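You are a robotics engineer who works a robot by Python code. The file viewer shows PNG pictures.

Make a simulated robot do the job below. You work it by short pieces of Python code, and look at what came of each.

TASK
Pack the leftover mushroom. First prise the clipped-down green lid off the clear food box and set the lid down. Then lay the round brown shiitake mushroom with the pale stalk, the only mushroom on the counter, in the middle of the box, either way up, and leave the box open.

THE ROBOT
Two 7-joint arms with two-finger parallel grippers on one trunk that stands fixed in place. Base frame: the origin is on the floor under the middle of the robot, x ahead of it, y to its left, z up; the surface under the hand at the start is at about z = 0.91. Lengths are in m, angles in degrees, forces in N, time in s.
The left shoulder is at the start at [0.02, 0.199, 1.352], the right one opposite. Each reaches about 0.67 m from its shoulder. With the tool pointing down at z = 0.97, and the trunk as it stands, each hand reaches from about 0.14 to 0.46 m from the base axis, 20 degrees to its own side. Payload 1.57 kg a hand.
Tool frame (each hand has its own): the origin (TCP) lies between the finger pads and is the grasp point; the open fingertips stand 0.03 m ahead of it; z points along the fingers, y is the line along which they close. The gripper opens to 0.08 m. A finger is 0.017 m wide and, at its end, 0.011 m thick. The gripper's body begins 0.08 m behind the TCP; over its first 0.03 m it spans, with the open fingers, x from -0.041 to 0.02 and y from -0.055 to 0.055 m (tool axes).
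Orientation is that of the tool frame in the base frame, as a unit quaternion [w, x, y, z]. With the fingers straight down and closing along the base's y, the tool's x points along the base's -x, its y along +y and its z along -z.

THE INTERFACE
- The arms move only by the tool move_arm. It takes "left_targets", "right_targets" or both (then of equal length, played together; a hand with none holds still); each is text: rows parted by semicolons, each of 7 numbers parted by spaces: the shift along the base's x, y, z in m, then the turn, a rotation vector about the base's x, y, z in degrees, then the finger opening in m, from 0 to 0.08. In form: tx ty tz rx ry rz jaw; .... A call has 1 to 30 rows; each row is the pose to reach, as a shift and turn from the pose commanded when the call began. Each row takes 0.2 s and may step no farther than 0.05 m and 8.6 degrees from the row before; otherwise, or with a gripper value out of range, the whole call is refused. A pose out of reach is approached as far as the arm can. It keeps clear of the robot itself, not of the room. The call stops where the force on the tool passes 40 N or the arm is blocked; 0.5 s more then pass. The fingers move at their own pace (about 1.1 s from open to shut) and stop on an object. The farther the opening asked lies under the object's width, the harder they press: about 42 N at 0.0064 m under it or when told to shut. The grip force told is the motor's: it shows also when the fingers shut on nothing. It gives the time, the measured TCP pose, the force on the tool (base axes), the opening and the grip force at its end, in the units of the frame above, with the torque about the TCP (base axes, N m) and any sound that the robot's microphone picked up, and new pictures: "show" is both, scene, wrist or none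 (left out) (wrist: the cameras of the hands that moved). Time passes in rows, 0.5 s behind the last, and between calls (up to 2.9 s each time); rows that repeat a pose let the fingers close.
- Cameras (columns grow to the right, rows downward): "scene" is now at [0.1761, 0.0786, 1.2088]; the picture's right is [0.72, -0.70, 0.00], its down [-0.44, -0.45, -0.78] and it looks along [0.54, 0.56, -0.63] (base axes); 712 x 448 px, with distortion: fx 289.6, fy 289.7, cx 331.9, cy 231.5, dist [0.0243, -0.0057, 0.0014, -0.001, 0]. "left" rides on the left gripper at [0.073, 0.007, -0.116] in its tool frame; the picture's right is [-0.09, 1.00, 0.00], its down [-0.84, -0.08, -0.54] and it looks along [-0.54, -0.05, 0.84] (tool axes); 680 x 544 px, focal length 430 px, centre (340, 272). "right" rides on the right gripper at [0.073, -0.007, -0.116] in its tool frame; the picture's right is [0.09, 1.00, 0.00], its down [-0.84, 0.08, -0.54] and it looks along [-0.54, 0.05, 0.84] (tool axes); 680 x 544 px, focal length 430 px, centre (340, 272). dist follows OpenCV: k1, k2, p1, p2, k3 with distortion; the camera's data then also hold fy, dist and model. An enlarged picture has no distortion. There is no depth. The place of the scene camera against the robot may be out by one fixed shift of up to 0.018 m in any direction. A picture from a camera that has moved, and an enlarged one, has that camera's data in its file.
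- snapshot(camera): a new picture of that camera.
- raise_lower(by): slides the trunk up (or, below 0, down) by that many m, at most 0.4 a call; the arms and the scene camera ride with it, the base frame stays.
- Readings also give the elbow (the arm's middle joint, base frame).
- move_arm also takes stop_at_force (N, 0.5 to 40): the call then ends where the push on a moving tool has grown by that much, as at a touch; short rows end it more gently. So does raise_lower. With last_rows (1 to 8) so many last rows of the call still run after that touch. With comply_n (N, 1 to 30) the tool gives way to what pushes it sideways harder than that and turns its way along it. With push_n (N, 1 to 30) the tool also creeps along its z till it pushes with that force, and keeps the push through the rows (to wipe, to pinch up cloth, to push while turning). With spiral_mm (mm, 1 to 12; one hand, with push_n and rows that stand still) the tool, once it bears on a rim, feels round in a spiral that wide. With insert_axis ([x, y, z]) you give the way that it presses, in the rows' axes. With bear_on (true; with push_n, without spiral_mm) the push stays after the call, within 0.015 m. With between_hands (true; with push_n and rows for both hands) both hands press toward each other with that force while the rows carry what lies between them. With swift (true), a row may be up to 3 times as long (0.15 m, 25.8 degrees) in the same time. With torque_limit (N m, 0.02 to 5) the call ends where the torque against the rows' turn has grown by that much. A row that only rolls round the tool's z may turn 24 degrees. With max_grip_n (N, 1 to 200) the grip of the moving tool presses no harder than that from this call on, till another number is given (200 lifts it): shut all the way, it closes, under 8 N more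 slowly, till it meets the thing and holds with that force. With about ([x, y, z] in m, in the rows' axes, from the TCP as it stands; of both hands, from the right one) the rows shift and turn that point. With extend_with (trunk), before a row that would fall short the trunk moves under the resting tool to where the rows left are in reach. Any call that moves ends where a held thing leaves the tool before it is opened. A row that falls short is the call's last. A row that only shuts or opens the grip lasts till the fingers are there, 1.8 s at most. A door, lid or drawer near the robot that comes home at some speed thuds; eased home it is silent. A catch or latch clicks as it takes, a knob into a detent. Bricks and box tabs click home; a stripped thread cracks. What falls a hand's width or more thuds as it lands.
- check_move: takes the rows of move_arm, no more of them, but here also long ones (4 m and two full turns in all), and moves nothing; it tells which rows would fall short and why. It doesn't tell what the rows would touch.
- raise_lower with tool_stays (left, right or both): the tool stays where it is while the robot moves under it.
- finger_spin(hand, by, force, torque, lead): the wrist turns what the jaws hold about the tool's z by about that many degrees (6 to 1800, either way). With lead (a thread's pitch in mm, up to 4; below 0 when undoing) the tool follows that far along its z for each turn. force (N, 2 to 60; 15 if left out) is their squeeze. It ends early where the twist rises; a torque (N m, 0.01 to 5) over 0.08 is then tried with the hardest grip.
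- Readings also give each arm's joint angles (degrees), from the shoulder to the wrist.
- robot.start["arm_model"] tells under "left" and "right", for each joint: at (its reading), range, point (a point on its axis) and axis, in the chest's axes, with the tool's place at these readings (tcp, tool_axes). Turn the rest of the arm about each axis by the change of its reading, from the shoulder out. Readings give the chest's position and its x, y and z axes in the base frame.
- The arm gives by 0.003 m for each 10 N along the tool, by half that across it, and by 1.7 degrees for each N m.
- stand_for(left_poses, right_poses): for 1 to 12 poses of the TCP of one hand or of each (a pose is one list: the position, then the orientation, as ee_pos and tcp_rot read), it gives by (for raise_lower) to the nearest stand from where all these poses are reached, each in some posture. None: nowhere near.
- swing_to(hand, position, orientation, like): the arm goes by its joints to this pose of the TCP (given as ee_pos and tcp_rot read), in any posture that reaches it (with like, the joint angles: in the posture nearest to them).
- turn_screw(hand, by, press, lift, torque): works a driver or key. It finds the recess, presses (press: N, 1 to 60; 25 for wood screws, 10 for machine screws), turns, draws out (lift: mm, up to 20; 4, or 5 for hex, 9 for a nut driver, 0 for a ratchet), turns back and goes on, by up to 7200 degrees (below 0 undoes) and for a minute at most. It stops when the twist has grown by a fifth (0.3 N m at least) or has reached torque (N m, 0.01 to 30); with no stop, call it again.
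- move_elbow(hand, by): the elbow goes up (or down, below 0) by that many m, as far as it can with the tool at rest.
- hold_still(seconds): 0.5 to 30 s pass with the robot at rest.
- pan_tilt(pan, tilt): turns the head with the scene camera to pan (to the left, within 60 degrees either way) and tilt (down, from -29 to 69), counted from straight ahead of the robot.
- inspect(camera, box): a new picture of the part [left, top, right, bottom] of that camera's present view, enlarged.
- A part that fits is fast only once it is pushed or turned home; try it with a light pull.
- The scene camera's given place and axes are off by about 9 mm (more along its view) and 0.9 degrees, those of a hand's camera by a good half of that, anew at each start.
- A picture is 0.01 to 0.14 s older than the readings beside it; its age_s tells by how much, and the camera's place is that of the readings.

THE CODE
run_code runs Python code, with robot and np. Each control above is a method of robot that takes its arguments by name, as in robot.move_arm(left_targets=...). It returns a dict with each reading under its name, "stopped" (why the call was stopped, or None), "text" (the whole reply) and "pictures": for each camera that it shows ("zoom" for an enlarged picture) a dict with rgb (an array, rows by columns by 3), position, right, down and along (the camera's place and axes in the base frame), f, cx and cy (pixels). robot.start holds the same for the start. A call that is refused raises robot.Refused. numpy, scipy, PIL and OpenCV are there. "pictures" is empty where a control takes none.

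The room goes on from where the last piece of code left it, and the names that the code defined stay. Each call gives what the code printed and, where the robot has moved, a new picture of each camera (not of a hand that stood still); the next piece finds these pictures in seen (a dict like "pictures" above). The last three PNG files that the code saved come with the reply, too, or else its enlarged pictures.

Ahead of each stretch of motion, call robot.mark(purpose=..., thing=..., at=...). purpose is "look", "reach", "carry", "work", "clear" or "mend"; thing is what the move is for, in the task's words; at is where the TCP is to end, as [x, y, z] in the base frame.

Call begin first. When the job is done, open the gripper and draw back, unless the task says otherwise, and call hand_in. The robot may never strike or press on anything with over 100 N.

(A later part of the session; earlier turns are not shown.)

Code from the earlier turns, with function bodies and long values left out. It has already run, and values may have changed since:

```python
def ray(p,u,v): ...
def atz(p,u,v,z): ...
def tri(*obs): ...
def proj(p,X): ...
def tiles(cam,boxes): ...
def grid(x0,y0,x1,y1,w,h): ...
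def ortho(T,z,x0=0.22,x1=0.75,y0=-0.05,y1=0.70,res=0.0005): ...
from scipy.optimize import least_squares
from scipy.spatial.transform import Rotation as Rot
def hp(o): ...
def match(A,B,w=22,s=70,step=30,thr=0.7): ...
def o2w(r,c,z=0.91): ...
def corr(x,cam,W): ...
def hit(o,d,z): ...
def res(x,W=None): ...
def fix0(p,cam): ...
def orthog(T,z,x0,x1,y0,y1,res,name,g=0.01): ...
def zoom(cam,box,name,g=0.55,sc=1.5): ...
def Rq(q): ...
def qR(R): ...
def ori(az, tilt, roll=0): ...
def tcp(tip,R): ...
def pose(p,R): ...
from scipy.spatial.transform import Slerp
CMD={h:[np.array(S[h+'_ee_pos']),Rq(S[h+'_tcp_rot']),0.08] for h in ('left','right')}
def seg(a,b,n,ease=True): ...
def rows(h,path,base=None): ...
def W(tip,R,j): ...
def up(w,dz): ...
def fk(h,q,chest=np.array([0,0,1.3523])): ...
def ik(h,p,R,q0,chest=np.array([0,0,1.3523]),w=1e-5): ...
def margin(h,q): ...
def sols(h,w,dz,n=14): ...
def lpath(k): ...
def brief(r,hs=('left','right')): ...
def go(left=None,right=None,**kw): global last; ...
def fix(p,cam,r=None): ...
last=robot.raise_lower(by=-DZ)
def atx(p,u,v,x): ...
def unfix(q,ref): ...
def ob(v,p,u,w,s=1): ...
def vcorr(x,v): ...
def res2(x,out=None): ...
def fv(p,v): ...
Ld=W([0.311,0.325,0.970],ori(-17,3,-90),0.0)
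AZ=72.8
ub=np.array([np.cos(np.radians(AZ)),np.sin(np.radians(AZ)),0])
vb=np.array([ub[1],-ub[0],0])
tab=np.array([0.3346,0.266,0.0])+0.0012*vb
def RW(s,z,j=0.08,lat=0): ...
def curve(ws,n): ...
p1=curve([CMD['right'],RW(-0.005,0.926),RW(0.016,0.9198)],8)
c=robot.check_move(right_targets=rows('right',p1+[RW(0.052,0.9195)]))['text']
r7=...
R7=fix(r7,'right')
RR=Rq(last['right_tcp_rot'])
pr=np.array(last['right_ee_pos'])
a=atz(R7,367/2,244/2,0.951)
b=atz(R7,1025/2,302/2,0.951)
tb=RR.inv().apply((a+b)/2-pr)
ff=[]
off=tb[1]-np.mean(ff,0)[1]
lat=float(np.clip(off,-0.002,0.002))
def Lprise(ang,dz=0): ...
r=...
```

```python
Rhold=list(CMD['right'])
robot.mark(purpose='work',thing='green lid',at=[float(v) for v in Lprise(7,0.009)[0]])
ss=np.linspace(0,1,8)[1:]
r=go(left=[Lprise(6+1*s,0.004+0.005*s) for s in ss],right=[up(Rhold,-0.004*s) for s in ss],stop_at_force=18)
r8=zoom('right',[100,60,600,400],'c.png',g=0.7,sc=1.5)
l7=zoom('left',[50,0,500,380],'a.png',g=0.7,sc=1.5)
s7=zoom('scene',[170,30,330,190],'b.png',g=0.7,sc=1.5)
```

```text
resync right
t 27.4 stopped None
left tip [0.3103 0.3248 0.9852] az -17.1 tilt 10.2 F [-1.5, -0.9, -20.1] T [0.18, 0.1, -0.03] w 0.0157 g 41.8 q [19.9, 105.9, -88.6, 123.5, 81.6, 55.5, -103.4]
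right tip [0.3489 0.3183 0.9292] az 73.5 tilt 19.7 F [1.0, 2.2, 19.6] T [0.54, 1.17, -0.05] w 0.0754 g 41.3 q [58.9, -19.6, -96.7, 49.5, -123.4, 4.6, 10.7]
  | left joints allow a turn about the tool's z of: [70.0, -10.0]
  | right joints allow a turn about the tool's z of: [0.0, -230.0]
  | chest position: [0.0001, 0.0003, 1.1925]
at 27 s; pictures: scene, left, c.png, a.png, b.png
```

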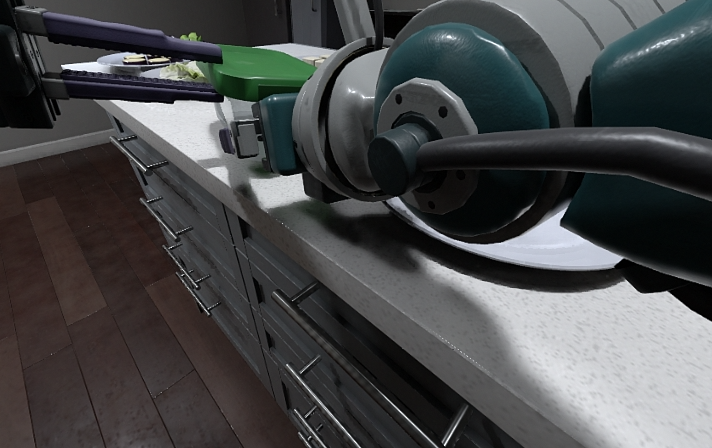

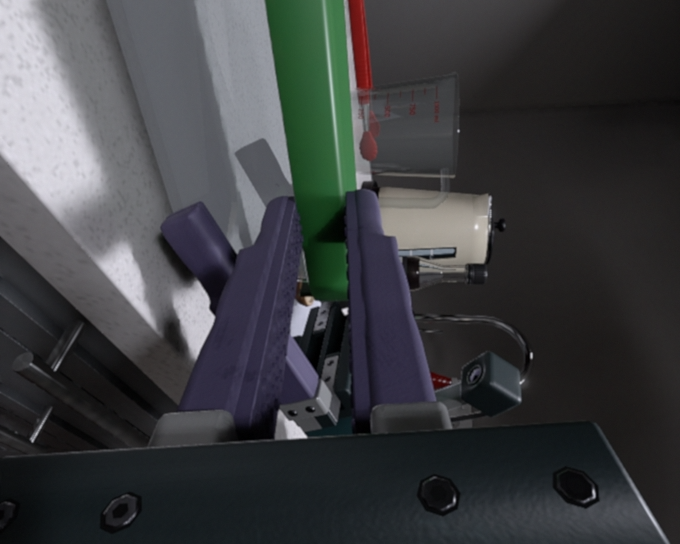

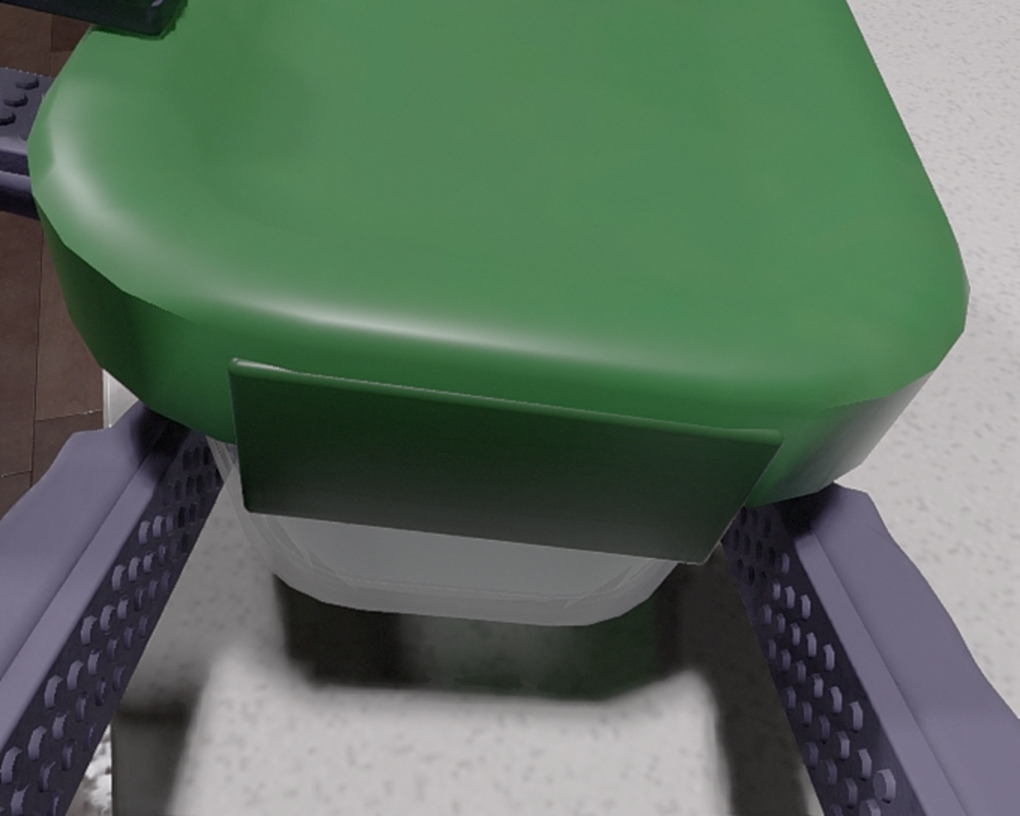

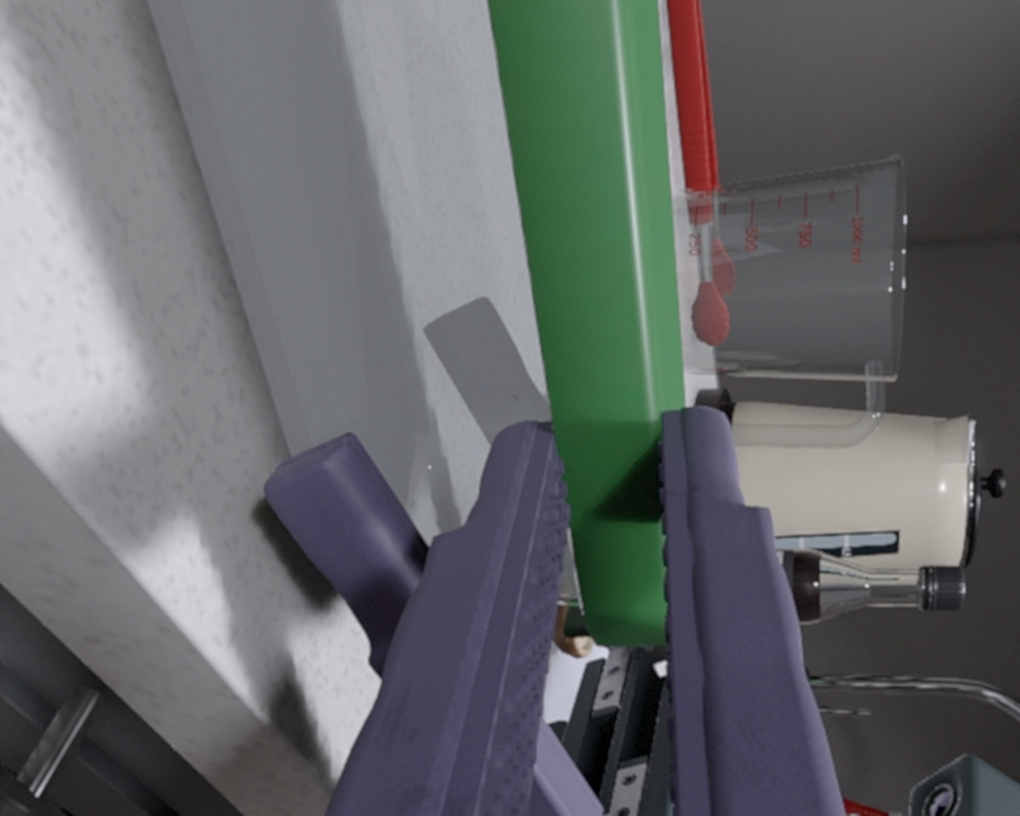

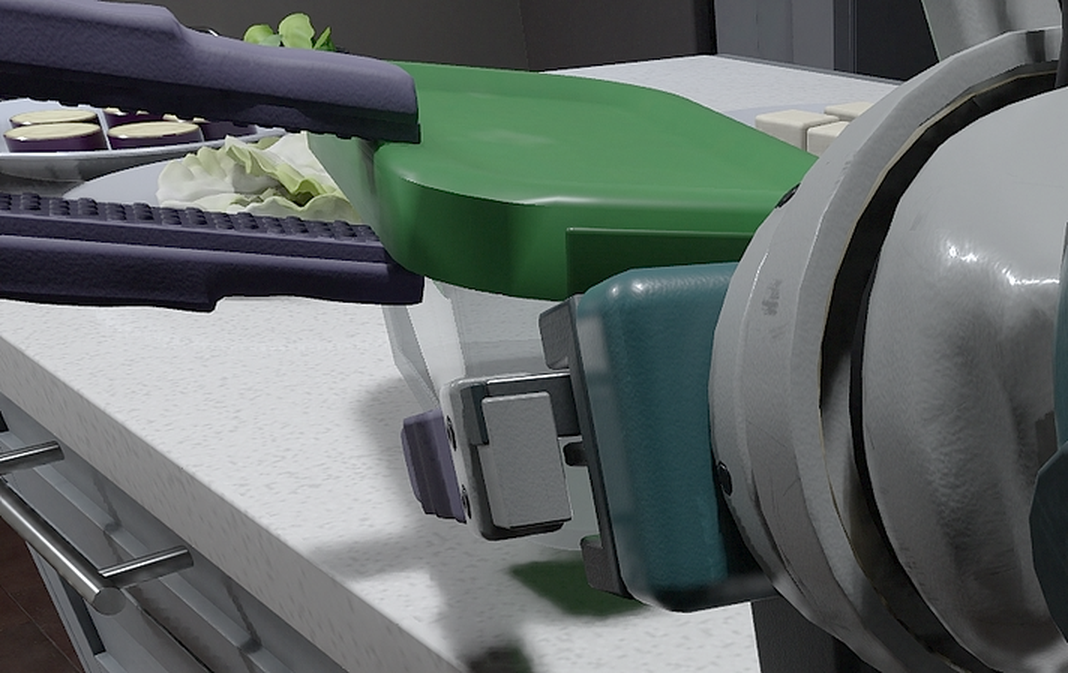

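```python
CMD['right']=up(Rhold,-0.004)
ra=zoom('right',[150,215,290,325],'c.png',g=0.5,sc=1.5)
la=zoom('left',[255,180,345,310],'a.png',g=1.0,sc=2)
sa=zoom('scene',[200,75,275,135],'b.png',g=1.3,sc=1.8)
```

```text
at 27 s; pictures: c.png, a.png, b.png
```

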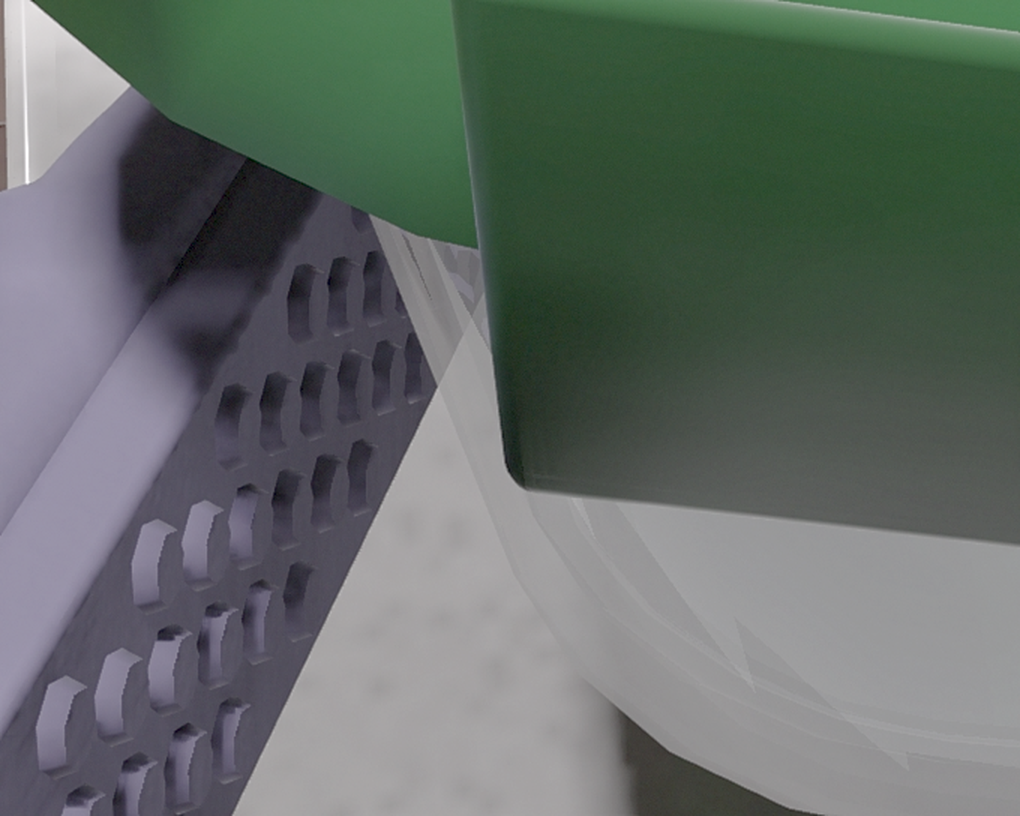

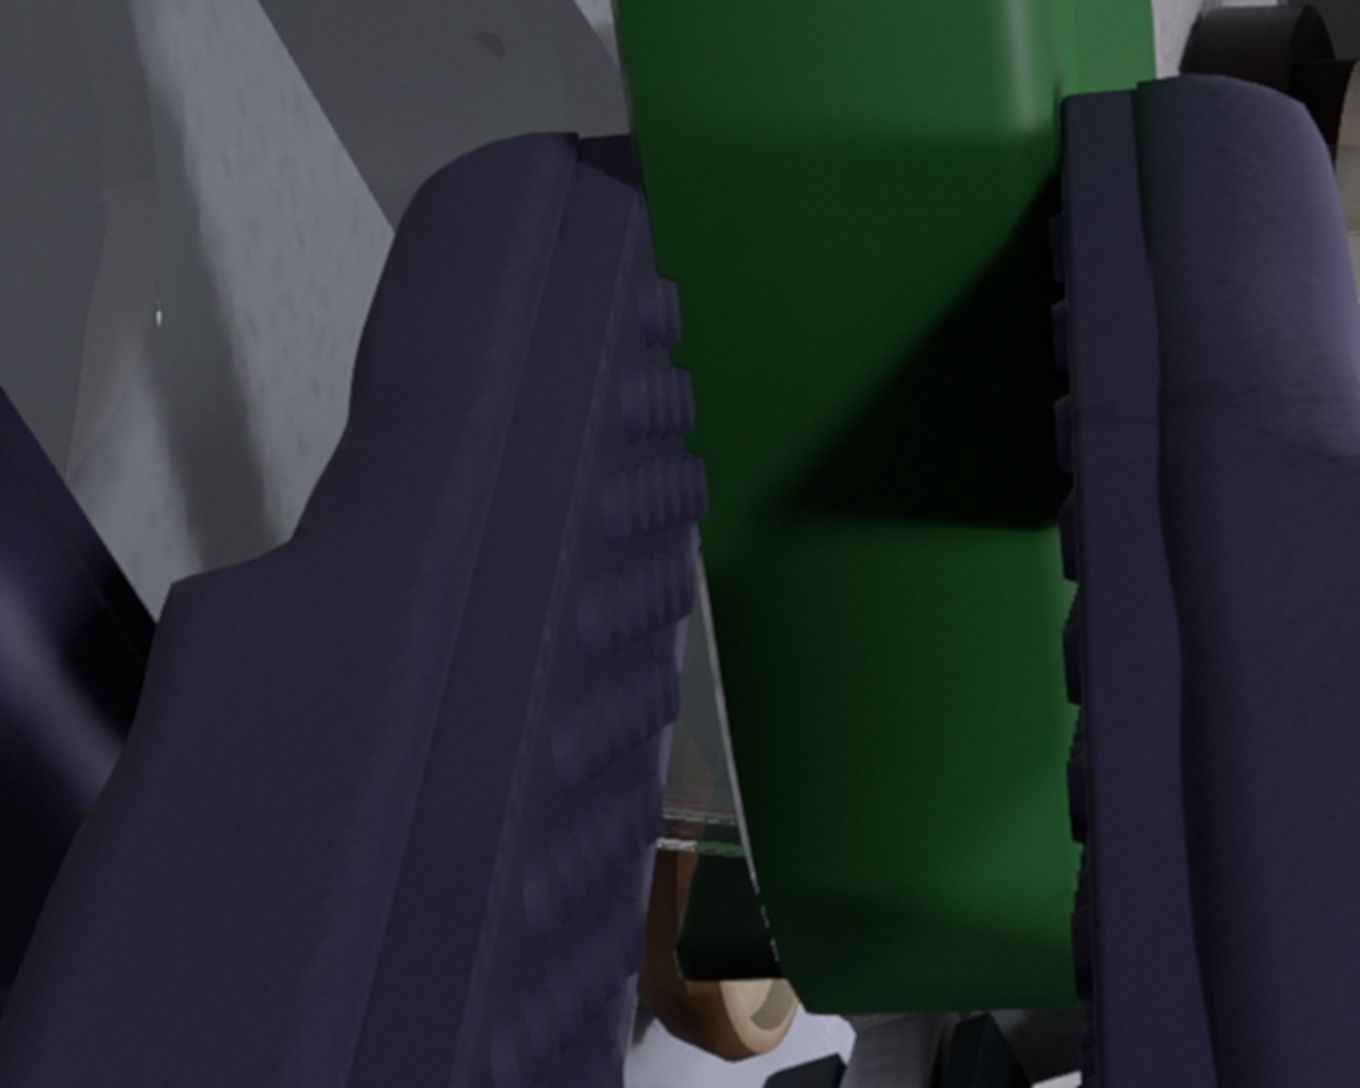

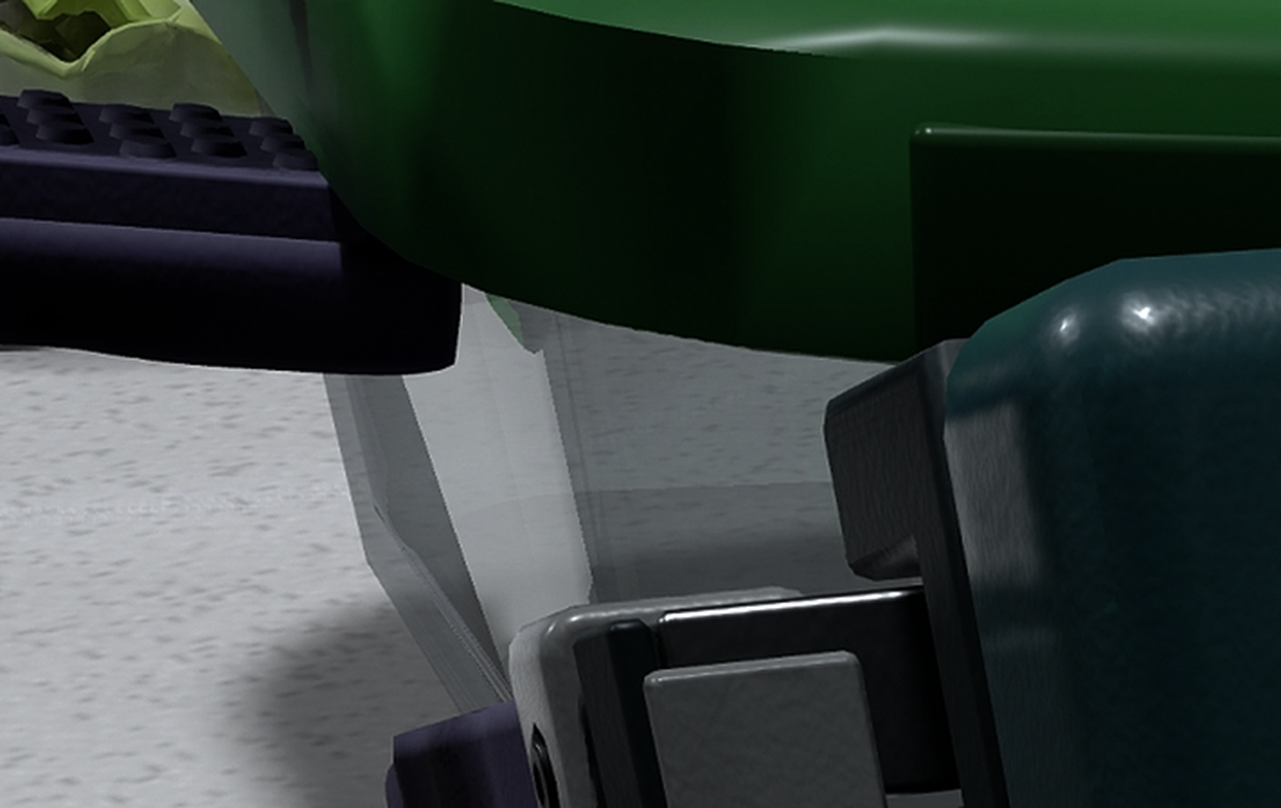

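```python
def LT(tilt,dz=0.003,back=0,j=0.0):
    # turn about the lower fingertip's upper edge
    piv=np.array([0.311,0.325,0.962]);D=Rot.from_rotvec(ub*np.radians(tilt-3))
    return [piv+D.apply(Ld[0]-piv)+[0,0,dz]-back*vb,D*Ld[1],j]
def go(left=None,right=None,**kw):
    global last
    a={}
    if left: a['left_targets']=rows('left',left)
    if right: a['right_targets']=rows('right',right)
    r=robot.move_arm(**a,**kw);last=r
    for h,p in (('left',left),('right',right)):
        if p:
            CMD[h]=list(p[-1])
            if r['stopped']: CMD[h]=[np.array(r[h+'_ee_pos']),Rq(r[h+'_tcp_rot']),p[-1][2]];print('resync',h)
    brief(r);return r
print(robot.check_move(left_targets=rows('left',[LT(1),LT(-9),LT(-9,0.003,0.008),LT(-5,0.04,0.008)]))['text'])
robot.mark(purpose='work',thing='green lid',at=[float(v) for v in LT(1.5)[0]])
r=go(left=seg(CMD['left'],LT(1.5,0.0025),7),right=seg(CMD['right'],Rhold,7))
r8=zoom('right',[100,60,600,400],'c.png',g=0.7,sc=1.5)
l7=zoom('left',[50,0,500,380],'a.png',g=0.7,sc=1.5)
s7=zoom('scene',[170,30,330,190],'b.png',g=0.7,sc=1.5)
```

```text
every row is in reach
t 29.2 stopped None
left tip [0.3126 0.3248 0.9756] az -17.3 tilt 0.9 F [0.8, -1.9, 2.5] T [-0.03, -0.08, -0.08] w 0.0156 g 41.8 q [18.7, 95.1, -92.2, 113.0, 77.6, 68.5, -103.3]
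right tip [0.3508 0.3156 0.9213] az 72.6 tilt 21.0 F [-0.5, 2.0, -2.2] T [-0.07, -0.19, -0.02] w 0.0754 g 41.7 q [58.0, -20.0, -95.6, 48.5, -126.3, 6.3, 9.2]
  | left joints allow a turn about the tool's z of: [60.0, -270.0]
  | right joints allow a turn about the tool's z of: [20.0, -230.0]
  | chest position: [0.0001, 0.0003, 1.1924]
at 29 s; pictures: scene, right, left, c.png, a.png, b.png
```

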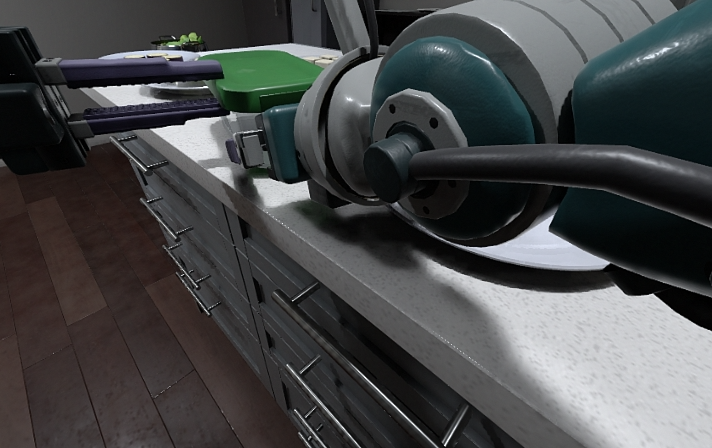

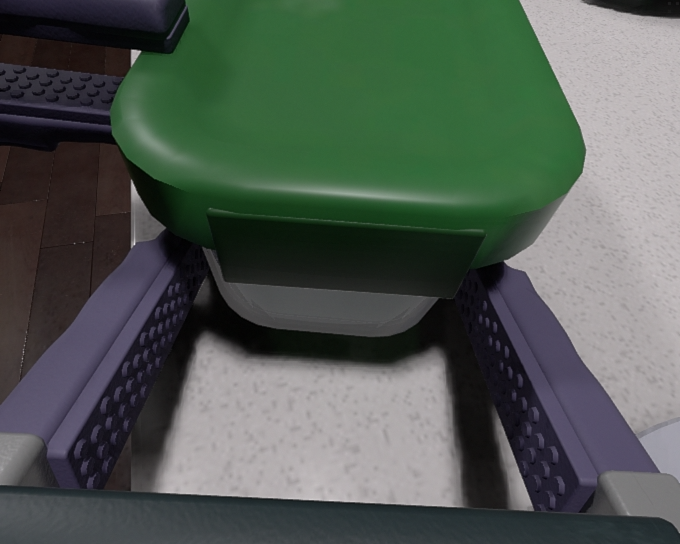

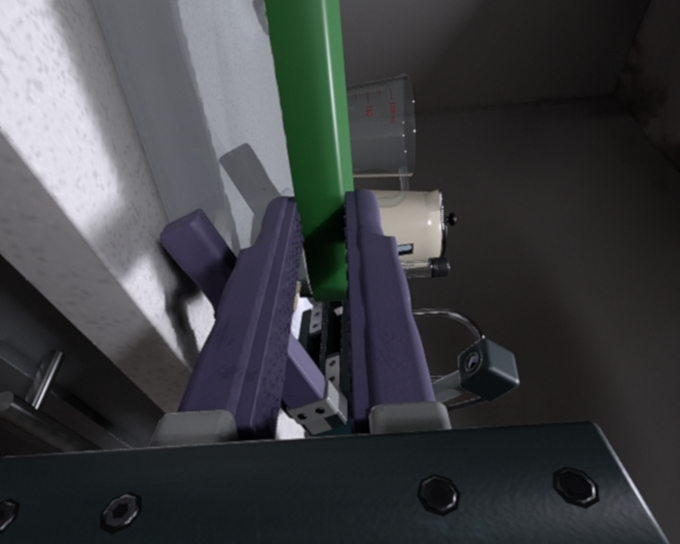

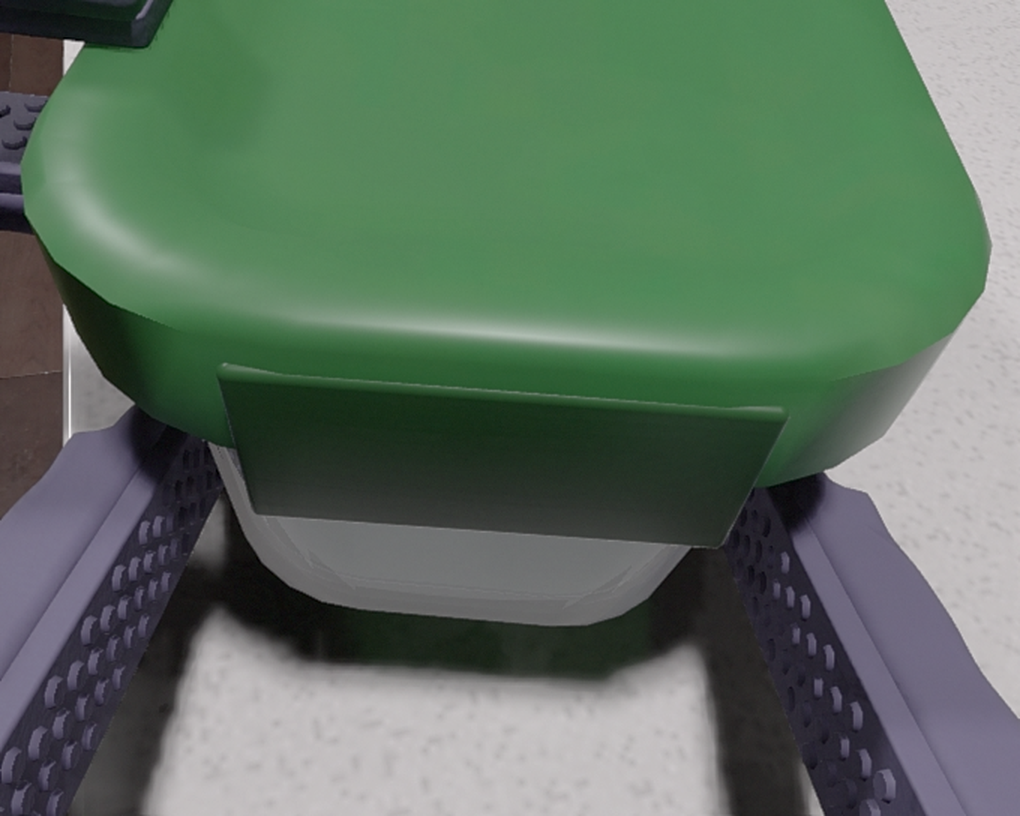

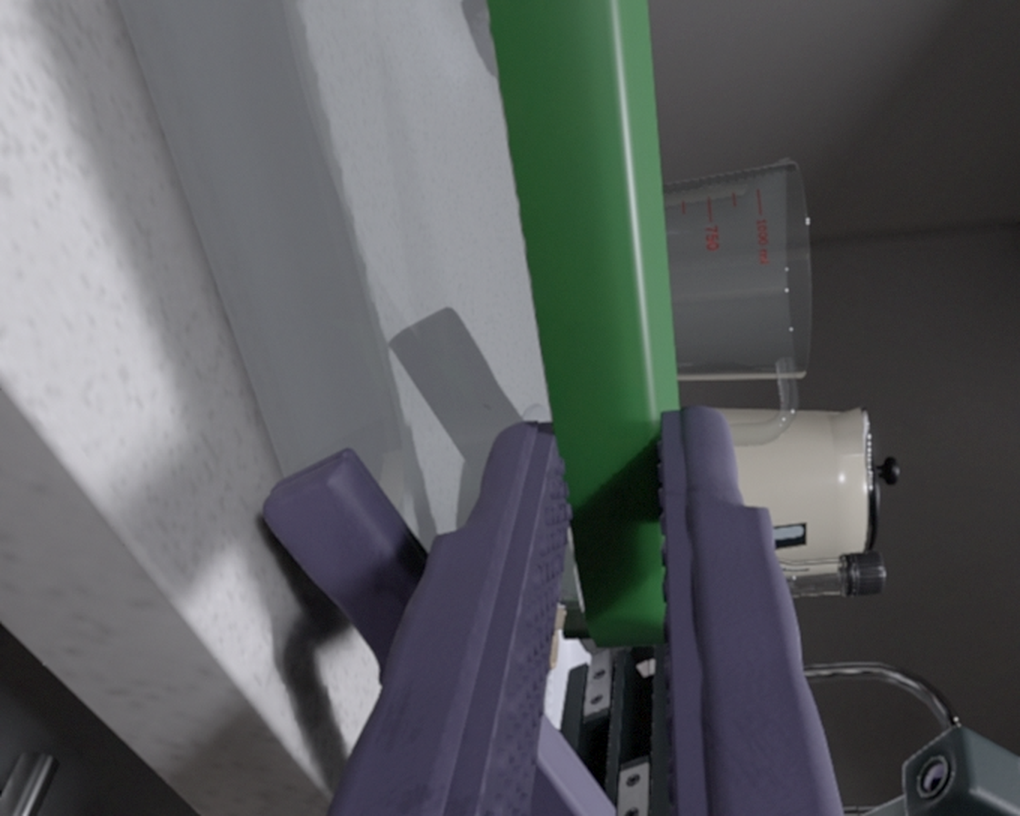

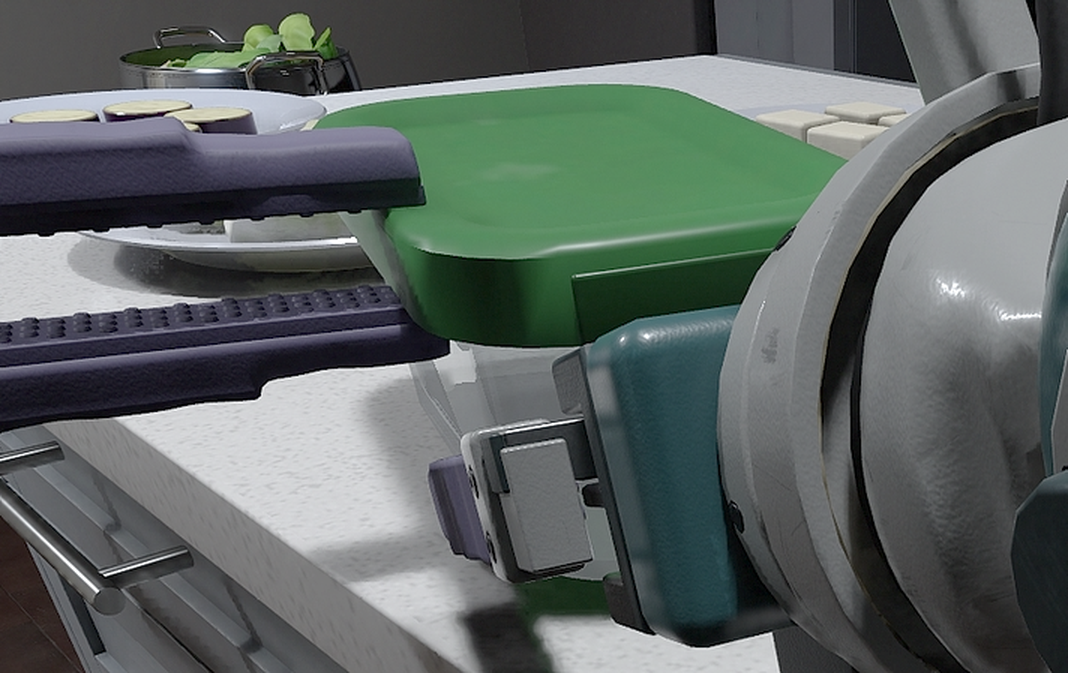

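```python
pp=curve([CMD['left'],LT(-10,0.004),LT(-11,0.006,0.006),LT(-8,0.03,0.008)],16)
c=robot.check_move(left_targets=rows('left',pp))['text'];print(c)
robot.mark(purpose='work',thing='green lid',at=[float(v) for v in pp[-1][0]])
r=go(left=pp,stop_at_force=12)
r8=zoom('right',[50,0,630,430],'c.png',g=0.7,sc=1.5)
l7=zoom('left',[0,0,500,380],'a.png',g=0.7,sc=1.5)
s7=zoom('scene',[170,10,330,190],'b.png',g=0.7,sc=1.5)
```

```text
every row is in reach
resync left
t 32.5 stopped stopped in row 14 (left hand): the force on the tool changed by as much as was asked; the commanded pose now lies on the row's line, as far along as the tool got
left tip [0.3056 0.3258 0.9759] az -16.8 tilt -8.8 F [-0.1, -0.1, 1.5] T [-0.08, 0.1, -0.07] w 0.0154 g 42.2 q [16.4, 86.3, -93.5, 103.5, 75.3, 81.9, -103.3]
right tip [0.3476 0.3193 0.9247] az 72.9 tilt 20.9 F [-0.2, -0.4, -2.5] T [-0.08, -0.18, 0.06] w 0.0754 g 41.6 q [57.7, -20.1, -94.8, 49.3, -127.6, 7.0, 8.8]
  | left joints allow a turn about the tool's z of: [60.0, -270.0]
  | chest position: [-0.0, 0.0003, 1.1924]
  | stopped in row 14 (left hand): the force on the tool changed by as much as was asked; the commanded pose now lies on the row's line, as far along as the tool got
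at 32 s; pictures: scene, right, left, c.png, a.png, b.png
```

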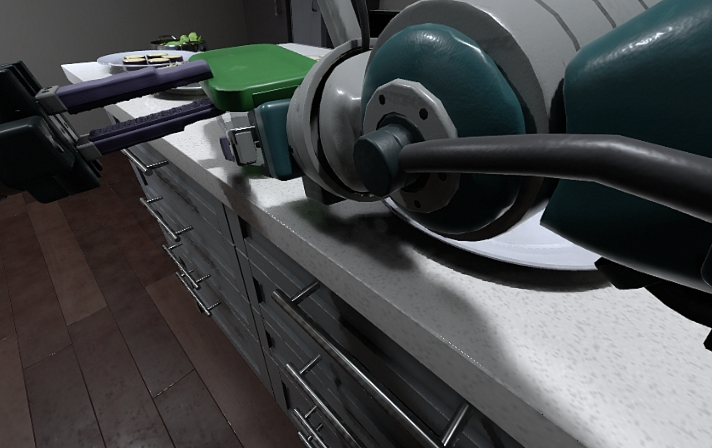

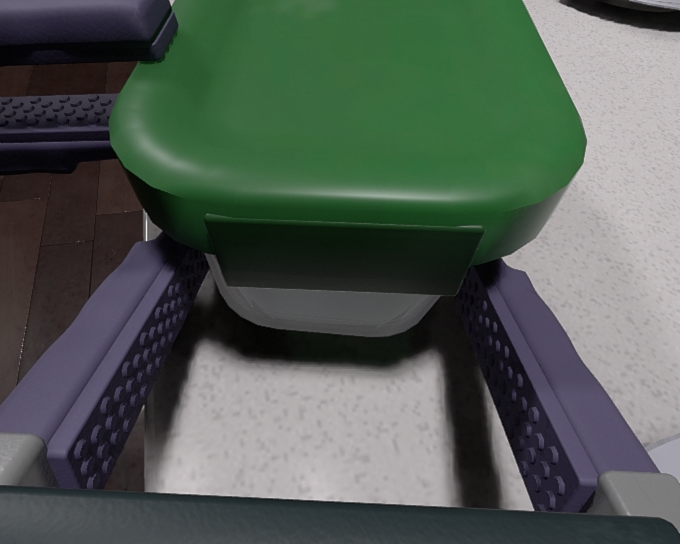

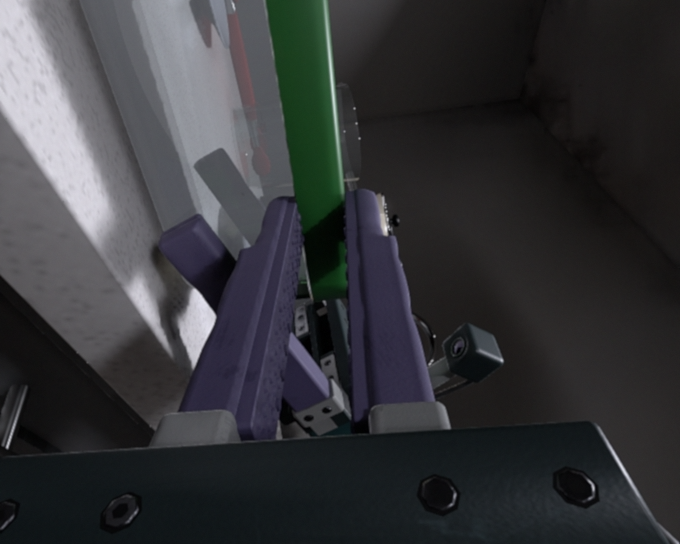

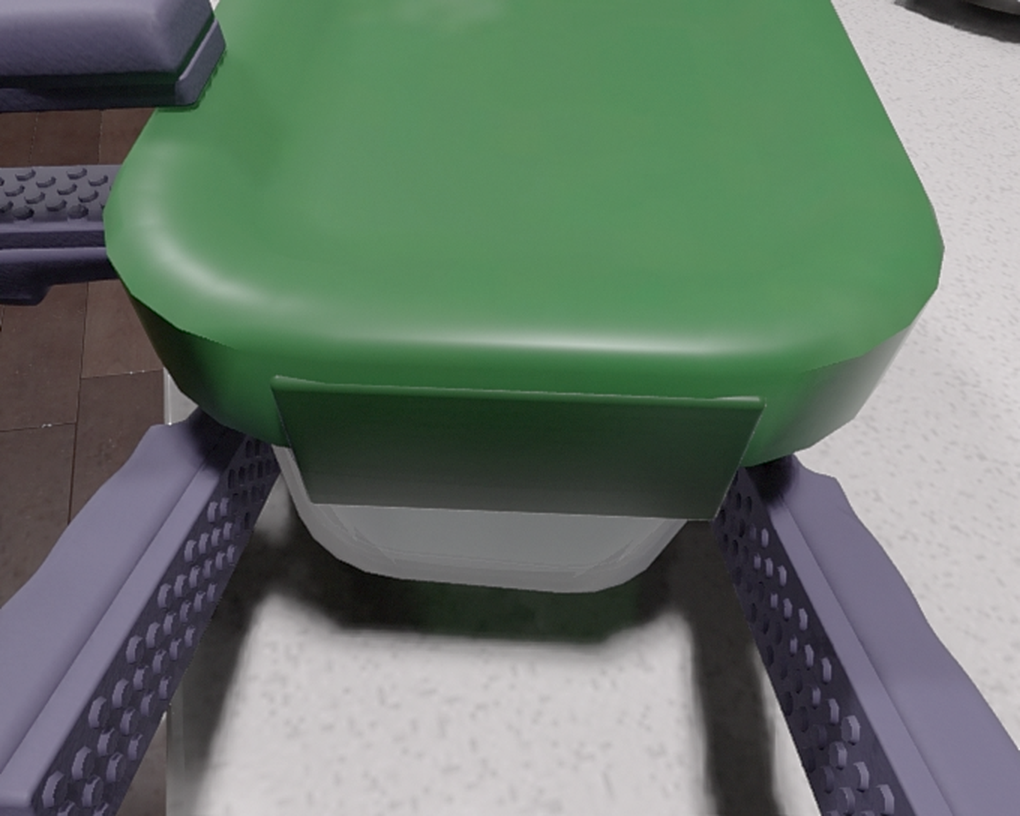

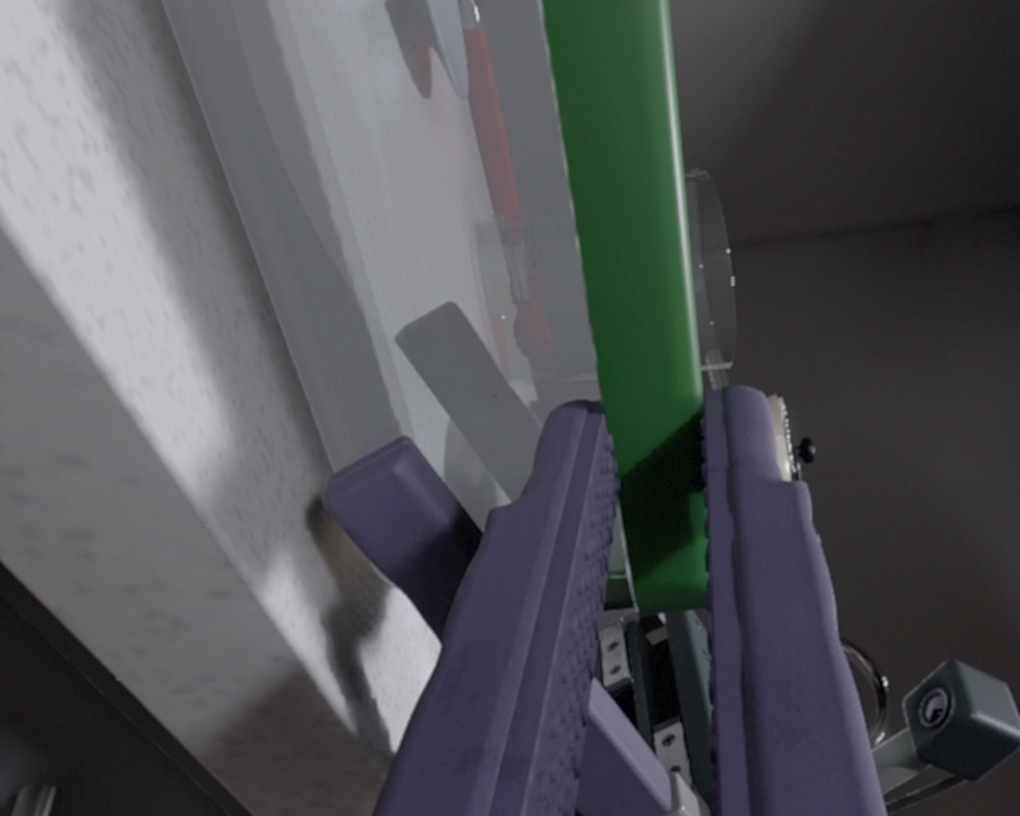

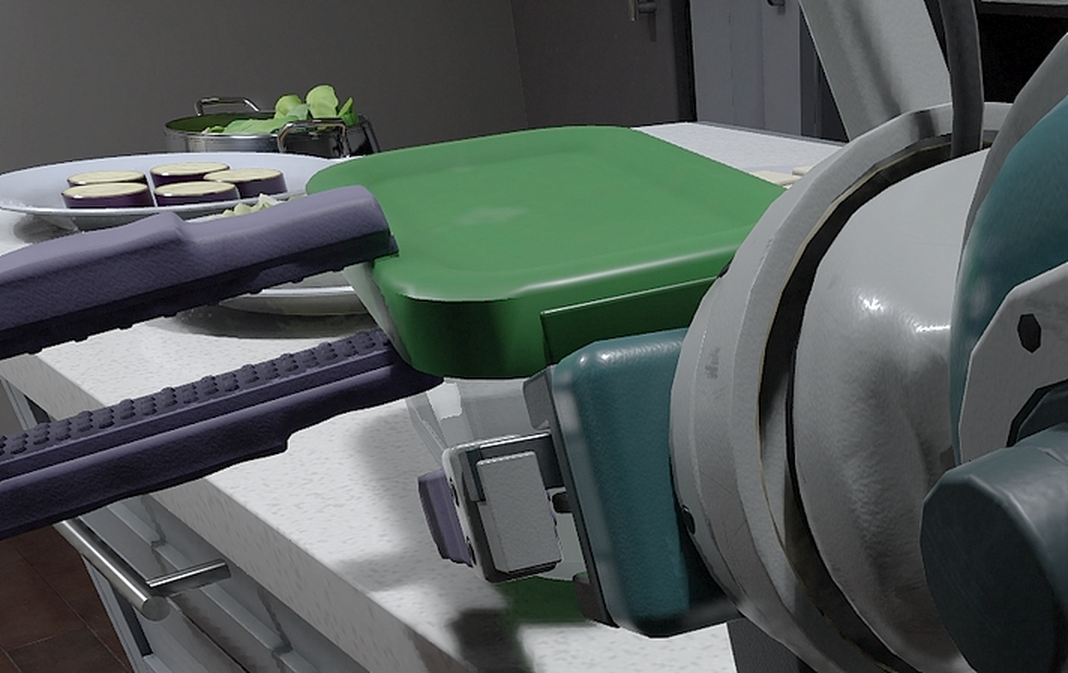

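```python
print(last['text'])
LM={'nb':(-0.0247,0,0.9512),'nt':(-0.0247,0.0003,0.972),'fb':(0.0247,0,0.9512),'ft':(0.0247,0.0003,0.972)}
for i,(x,y) in enumerate([(0.3304,0.2953),(0.3314,0.2877),(0.3344,0.2805),(0.3392,0.2743),(0.3454,0.2695)]):
    LM[f'n{i}']=(x-0.3795,y-0.2652,0.9606);LM[f'f{i}']=(0.3795-x,y-0.2652,0.9606)
def lidpose(obs,x0=None):
    def f(x):
        R=Rot.from_rotvec(x[3:]);return np.concatenate([(proj(p,x[:3]+R.apply(np.array(LM[n])-[0,0,0.9606]))-[u,v])/p['f']*1000 for p,n,u,v in obs])
    s=least_squares(f,x0 if x0 is not None else [0.335,0.266,0.96,0,0,-0.3],x_scale=0.01);return s.x[:3],Rot.from_rotvec(s.x[3:]),abs(s.fun).max()
R8=fix(r8,'right');S7=fix(s7,'scene')
obs=[(R8,n,u/1.5,v/1.5) for n,u,v in [('nb',313,501),('fb',715,519),('nt',275,380),('ft',762,401),('n2',163,395),('n3',197,421),('f2',858,416),('f3',815,447)]]
for o in (obs,obs+[(S7,'nt',544/1.5,315/1.5),(S7,'n2',424/1.5,374/1.5)]):
    p,R,e=lidpose(o);print(p,R.as_euler('ZYX',degrees=True),e)
    RL=Rq(last['left_tcp_rot']);pl=np.array(last['left_ee_pos'])
    for y in (-0.009,0.009): print(' finger in lid frame',R.inv().apply(pl+RL.apply([0,y,0.0294])-p))
    print(' skirt near/far z',p+R.apply([-0.049,0.05,0]),p+R.apply([0.049,0.05,0]),p+R.apply([0.049,0.14,0]))
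RR=Rq(last['right_tcp_rot']);print('right y axis',RR.apply([0,1,0]),'left x axis',RL.apply([1,0,0]))
```

```text
time: 32.5
left_ee_pos: [0.2772, 0.3344, 0.9713]
left_tcp_rot: [0.609, 0.523, 0.387, 0.454]
left_ft_force: [-0.1, -0.1, 1.5]
left_torque: [-0.08, 0.1, -0.07]
left_grip_width: 0.0154
left_finger_force: 42.2
left_joint angles: [16.4, 86.3, -93.5, 103.5, 75.3, 81.9, -103.3]
left_elbow: [0.0312, 0.4371, 1.1537]
right_ee_pos: [0.3393, 0.2925, 0.9354]
right_tcp_rot: [-0.332, 0.657, 0.496, 0.46]
right_ft_force: [-0.2, -0.4, -2.5]
right_torque: [-0.08, -0.18, 0.06]
right_grip_width: 0.0754
right_finger_force: 41.6
right_joint angles: [57.7, -20.1, -94.8, 49.3, -127.6, 7.0, 8.8]
right_elbow: [0.2026, -0.0931, 1.0779]
left joints allow a turn about the tool's z of: [60.0, -270.0]
trunk travel left (down, up): [-0.567, 0.673]
chest position: [-0.0, 0.0003, 1.1924]
chest axes: [[1.0, 0.0, -0.0001], [0.0, 1.0, 0.0], [0.0001, 0.0, 1.0]]
head pan, tilt: [45.9, 39.1]
stopped in row 14 (left hand): the force on the tool changed by as much as was asked; the commanded pose now lies on the row's line, as far along as the tool got
[0.3302 0.2686 0.9675] [-15.3186  -3.2318 -12.9265] 29.02193941563764
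 finger in lid frame [-0.0381  0.0471  0.0124]
 finger in lid frame [-0.0398  0.0431  0.0299]
 skirt near/far z [0.2965 0.3284 0.9536] [0.3909 0.3025 0.9591] [0.4152 0.3868 0.939 ]
[0.3304 0.2682 0.968 ] [-14.6638  -2.1088 -11.825 ] 27.70541465486806
 finger in lid frame [-0.0378  0.0483  0.0105]
 finger in lid frame [-0.0399  0.0447  0.028 ]
 skirt near/far z [0.2958 0.3279 0.9559] [0.3905 0.3031 0.9595] [0.4135 0.3881 0.9411]
right y axis [ 0.9577 -0.2872  0.0201] left x axis [0.2884 0.9575 0.0035]
at 32 s; pictures: none, as the robot has not moved
```

```python
import itertools
base=[(R8,n,u/1.5,v/1.5) for n,u,v in [('nb',313,501),('fb',715,519),('nt',275,380),('ft',762,401)]]
for i,j in itertools.product((1,2,3),(1,2,3)):
    o=base+[(R8,n,u/1.5,v/1.5) for n,u,v in [(f'n{i}',163,395),(f'n{i+1}',197,421),(f'f{j}',858,416),(f'f{j+1}',815,447)]]
    p,R,e=lidpose(o);print(i,j,p,R.as_euler('ZYX',degrees=True),e)
p,R,e=lidpose(base);print(p,R.as_euler('ZYX',degrees=True),e)
rb=zoom('right',[100,90,350,300],'a.png',g=0.55,sc=1.5);rc=zoom('right',[370,110,620,320],'b.png',g=0.55,sc=1.5)
```

```text
1 1 [0.3306 0.2694 0.9664] [-15.4582  -3.3607 -26.1602] 41.36304513256994
1 2 [0.3304 0.2691 0.9668] [-15.3147  -5.2961 -20.5553] 42.438888522866165
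1 3 [0.3299 0.2676 0.9691] [-16.1431  -8.8187 -14.8905] 43.27147186586805
2 1 [0.3304 0.2688 0.9671] [-15.4755  -1.3007 -20.3174] 35.973769531678826
2 2 [0.3302 0.2686 0.9675] [-15.3186  -3.2318 -12.9265] 29.02193941563764
2 3 [0.3297 0.2674 0.9697] [-16.5127  -7.2102  -6.3628] 24.826556823302365
3 1 [0.3294 0.267  0.9698] [-14.6285   2.2761 -14.5459] 37.07330022832438
3 2 [0.3294 0.2671 0.9702] [-14.083    0.8209  -6.3527] 20.35651511108677
3 3 [0.3291 0.2665 0.972 ] [-15.2376  -3.1184  -0.141 ] 17.539098323714672
[0.3297 0.268  0.9702] [-17.331   -4.9819  -0.5997] 0.3857516340628035
at 32 s; pictures: a.png, b.png
```

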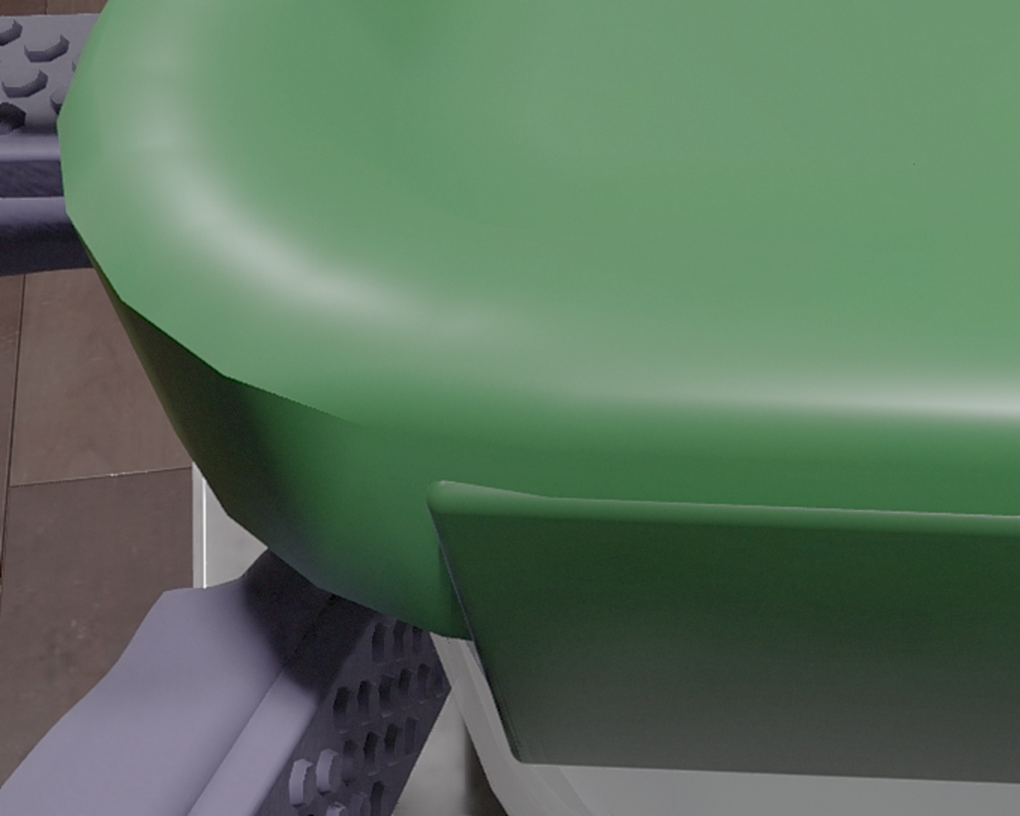

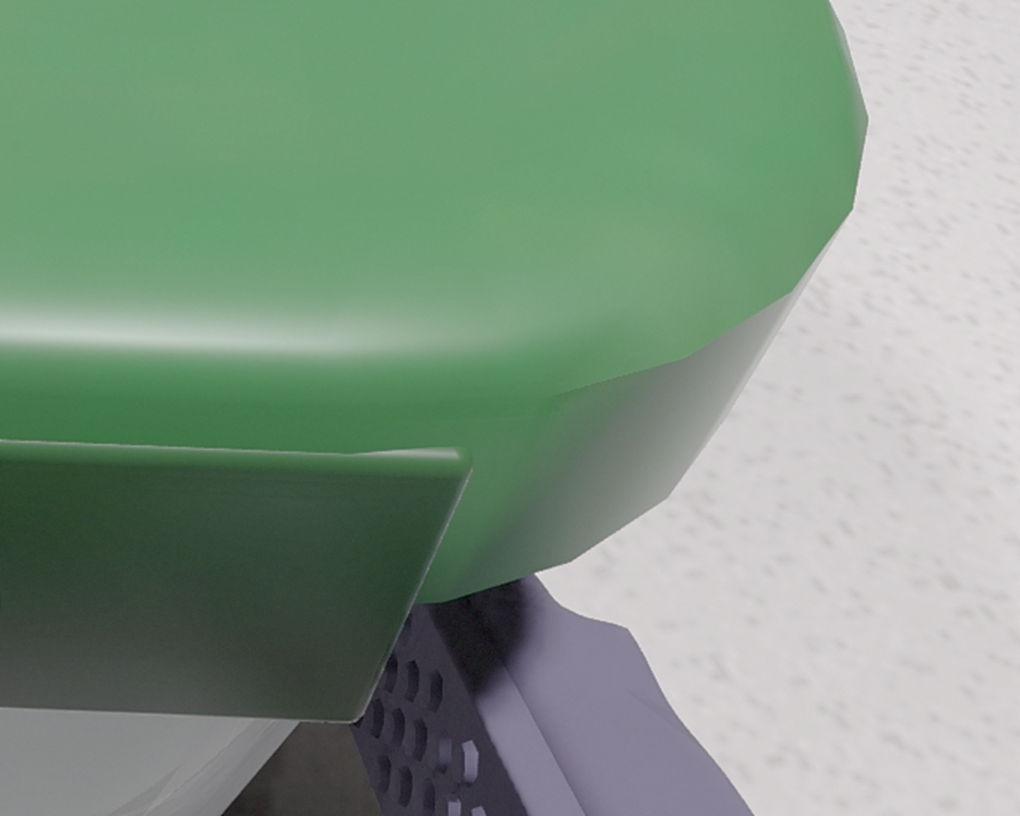

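```python
RL=Rq(last['left_tcp_rot']);pl=np.array(last['left_ee_pos'])
for y in (-0.009,0.009): print(' finger in lid frame',R.inv().apply(pl+RL.apply([0,y,0.0294])-p))
sh=np.array([-0.0031,0.0024,0])
CMD['right']=[Rhold[0]+sh+[0,0,0.0045],Rhold[1],0.0];Rhold2=[Rhold[0]+sh,Rhold[1],0.0]
def LT2(*a,**k):
    w=LT(*a,**k);w[0]=w[0]+sh;return w
tg=LT2(6,0.003,0.003,0.022)
pp=seg(CMD['left'],tg,7)
for w in pp: w[2]=0.022
robot.mark(purpose='mend',thing='green lid',at=[float(v) for v in tg[0]])
r=go(left=pp,right=seg(CMD['right'],Rhold2,7))
r8=zoom('right',[50,0,630,430],'c.png',g=0.7,sc=1.5)
l7=zoom('left',[220,130,440,320],'a.png',g=0.7,sc=1.5)
s7=zoom('scene',[170,40,300,150],'b.png',g=0.7,sc=1.5)
```

```text
finger in lid frame [-0.0396  0.0481  0.0007]
 finger in lid frame [-0.0408  0.0478  0.0186]
t 34.2 stopped None
left tip [0.3055 0.3287 0.9746] az -17.0 tilt 5.7 F [0.7, -0.3, 0.5] T [0.01, -0.01, 0.0] w 0.0226 g 0.0 q [17.4, 100.0, -90.8, 117.1, 78.9, 64.1, -103.1]
right tip [0.3472 0.3179 0.9227] az 72.9 tilt 20.9 F [0.4, 0.4, -0.9] T [-0.07, 0.04, 0.0] w 0.0754 g 41.9 q [57.9, -20.2, -95.6, 48.9, -126.5, 6.3, 8.9]
  | left joints allow a turn about the tool's z of: [70.0, -270.0]
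  | right joints allow a turn about the tool's z of: [0.0, -220.0]
  | chest position: [-0.0, 0.0003, 1.1924]
at 34 s; pictures: scene, left, c.png, a.png, b.png
```

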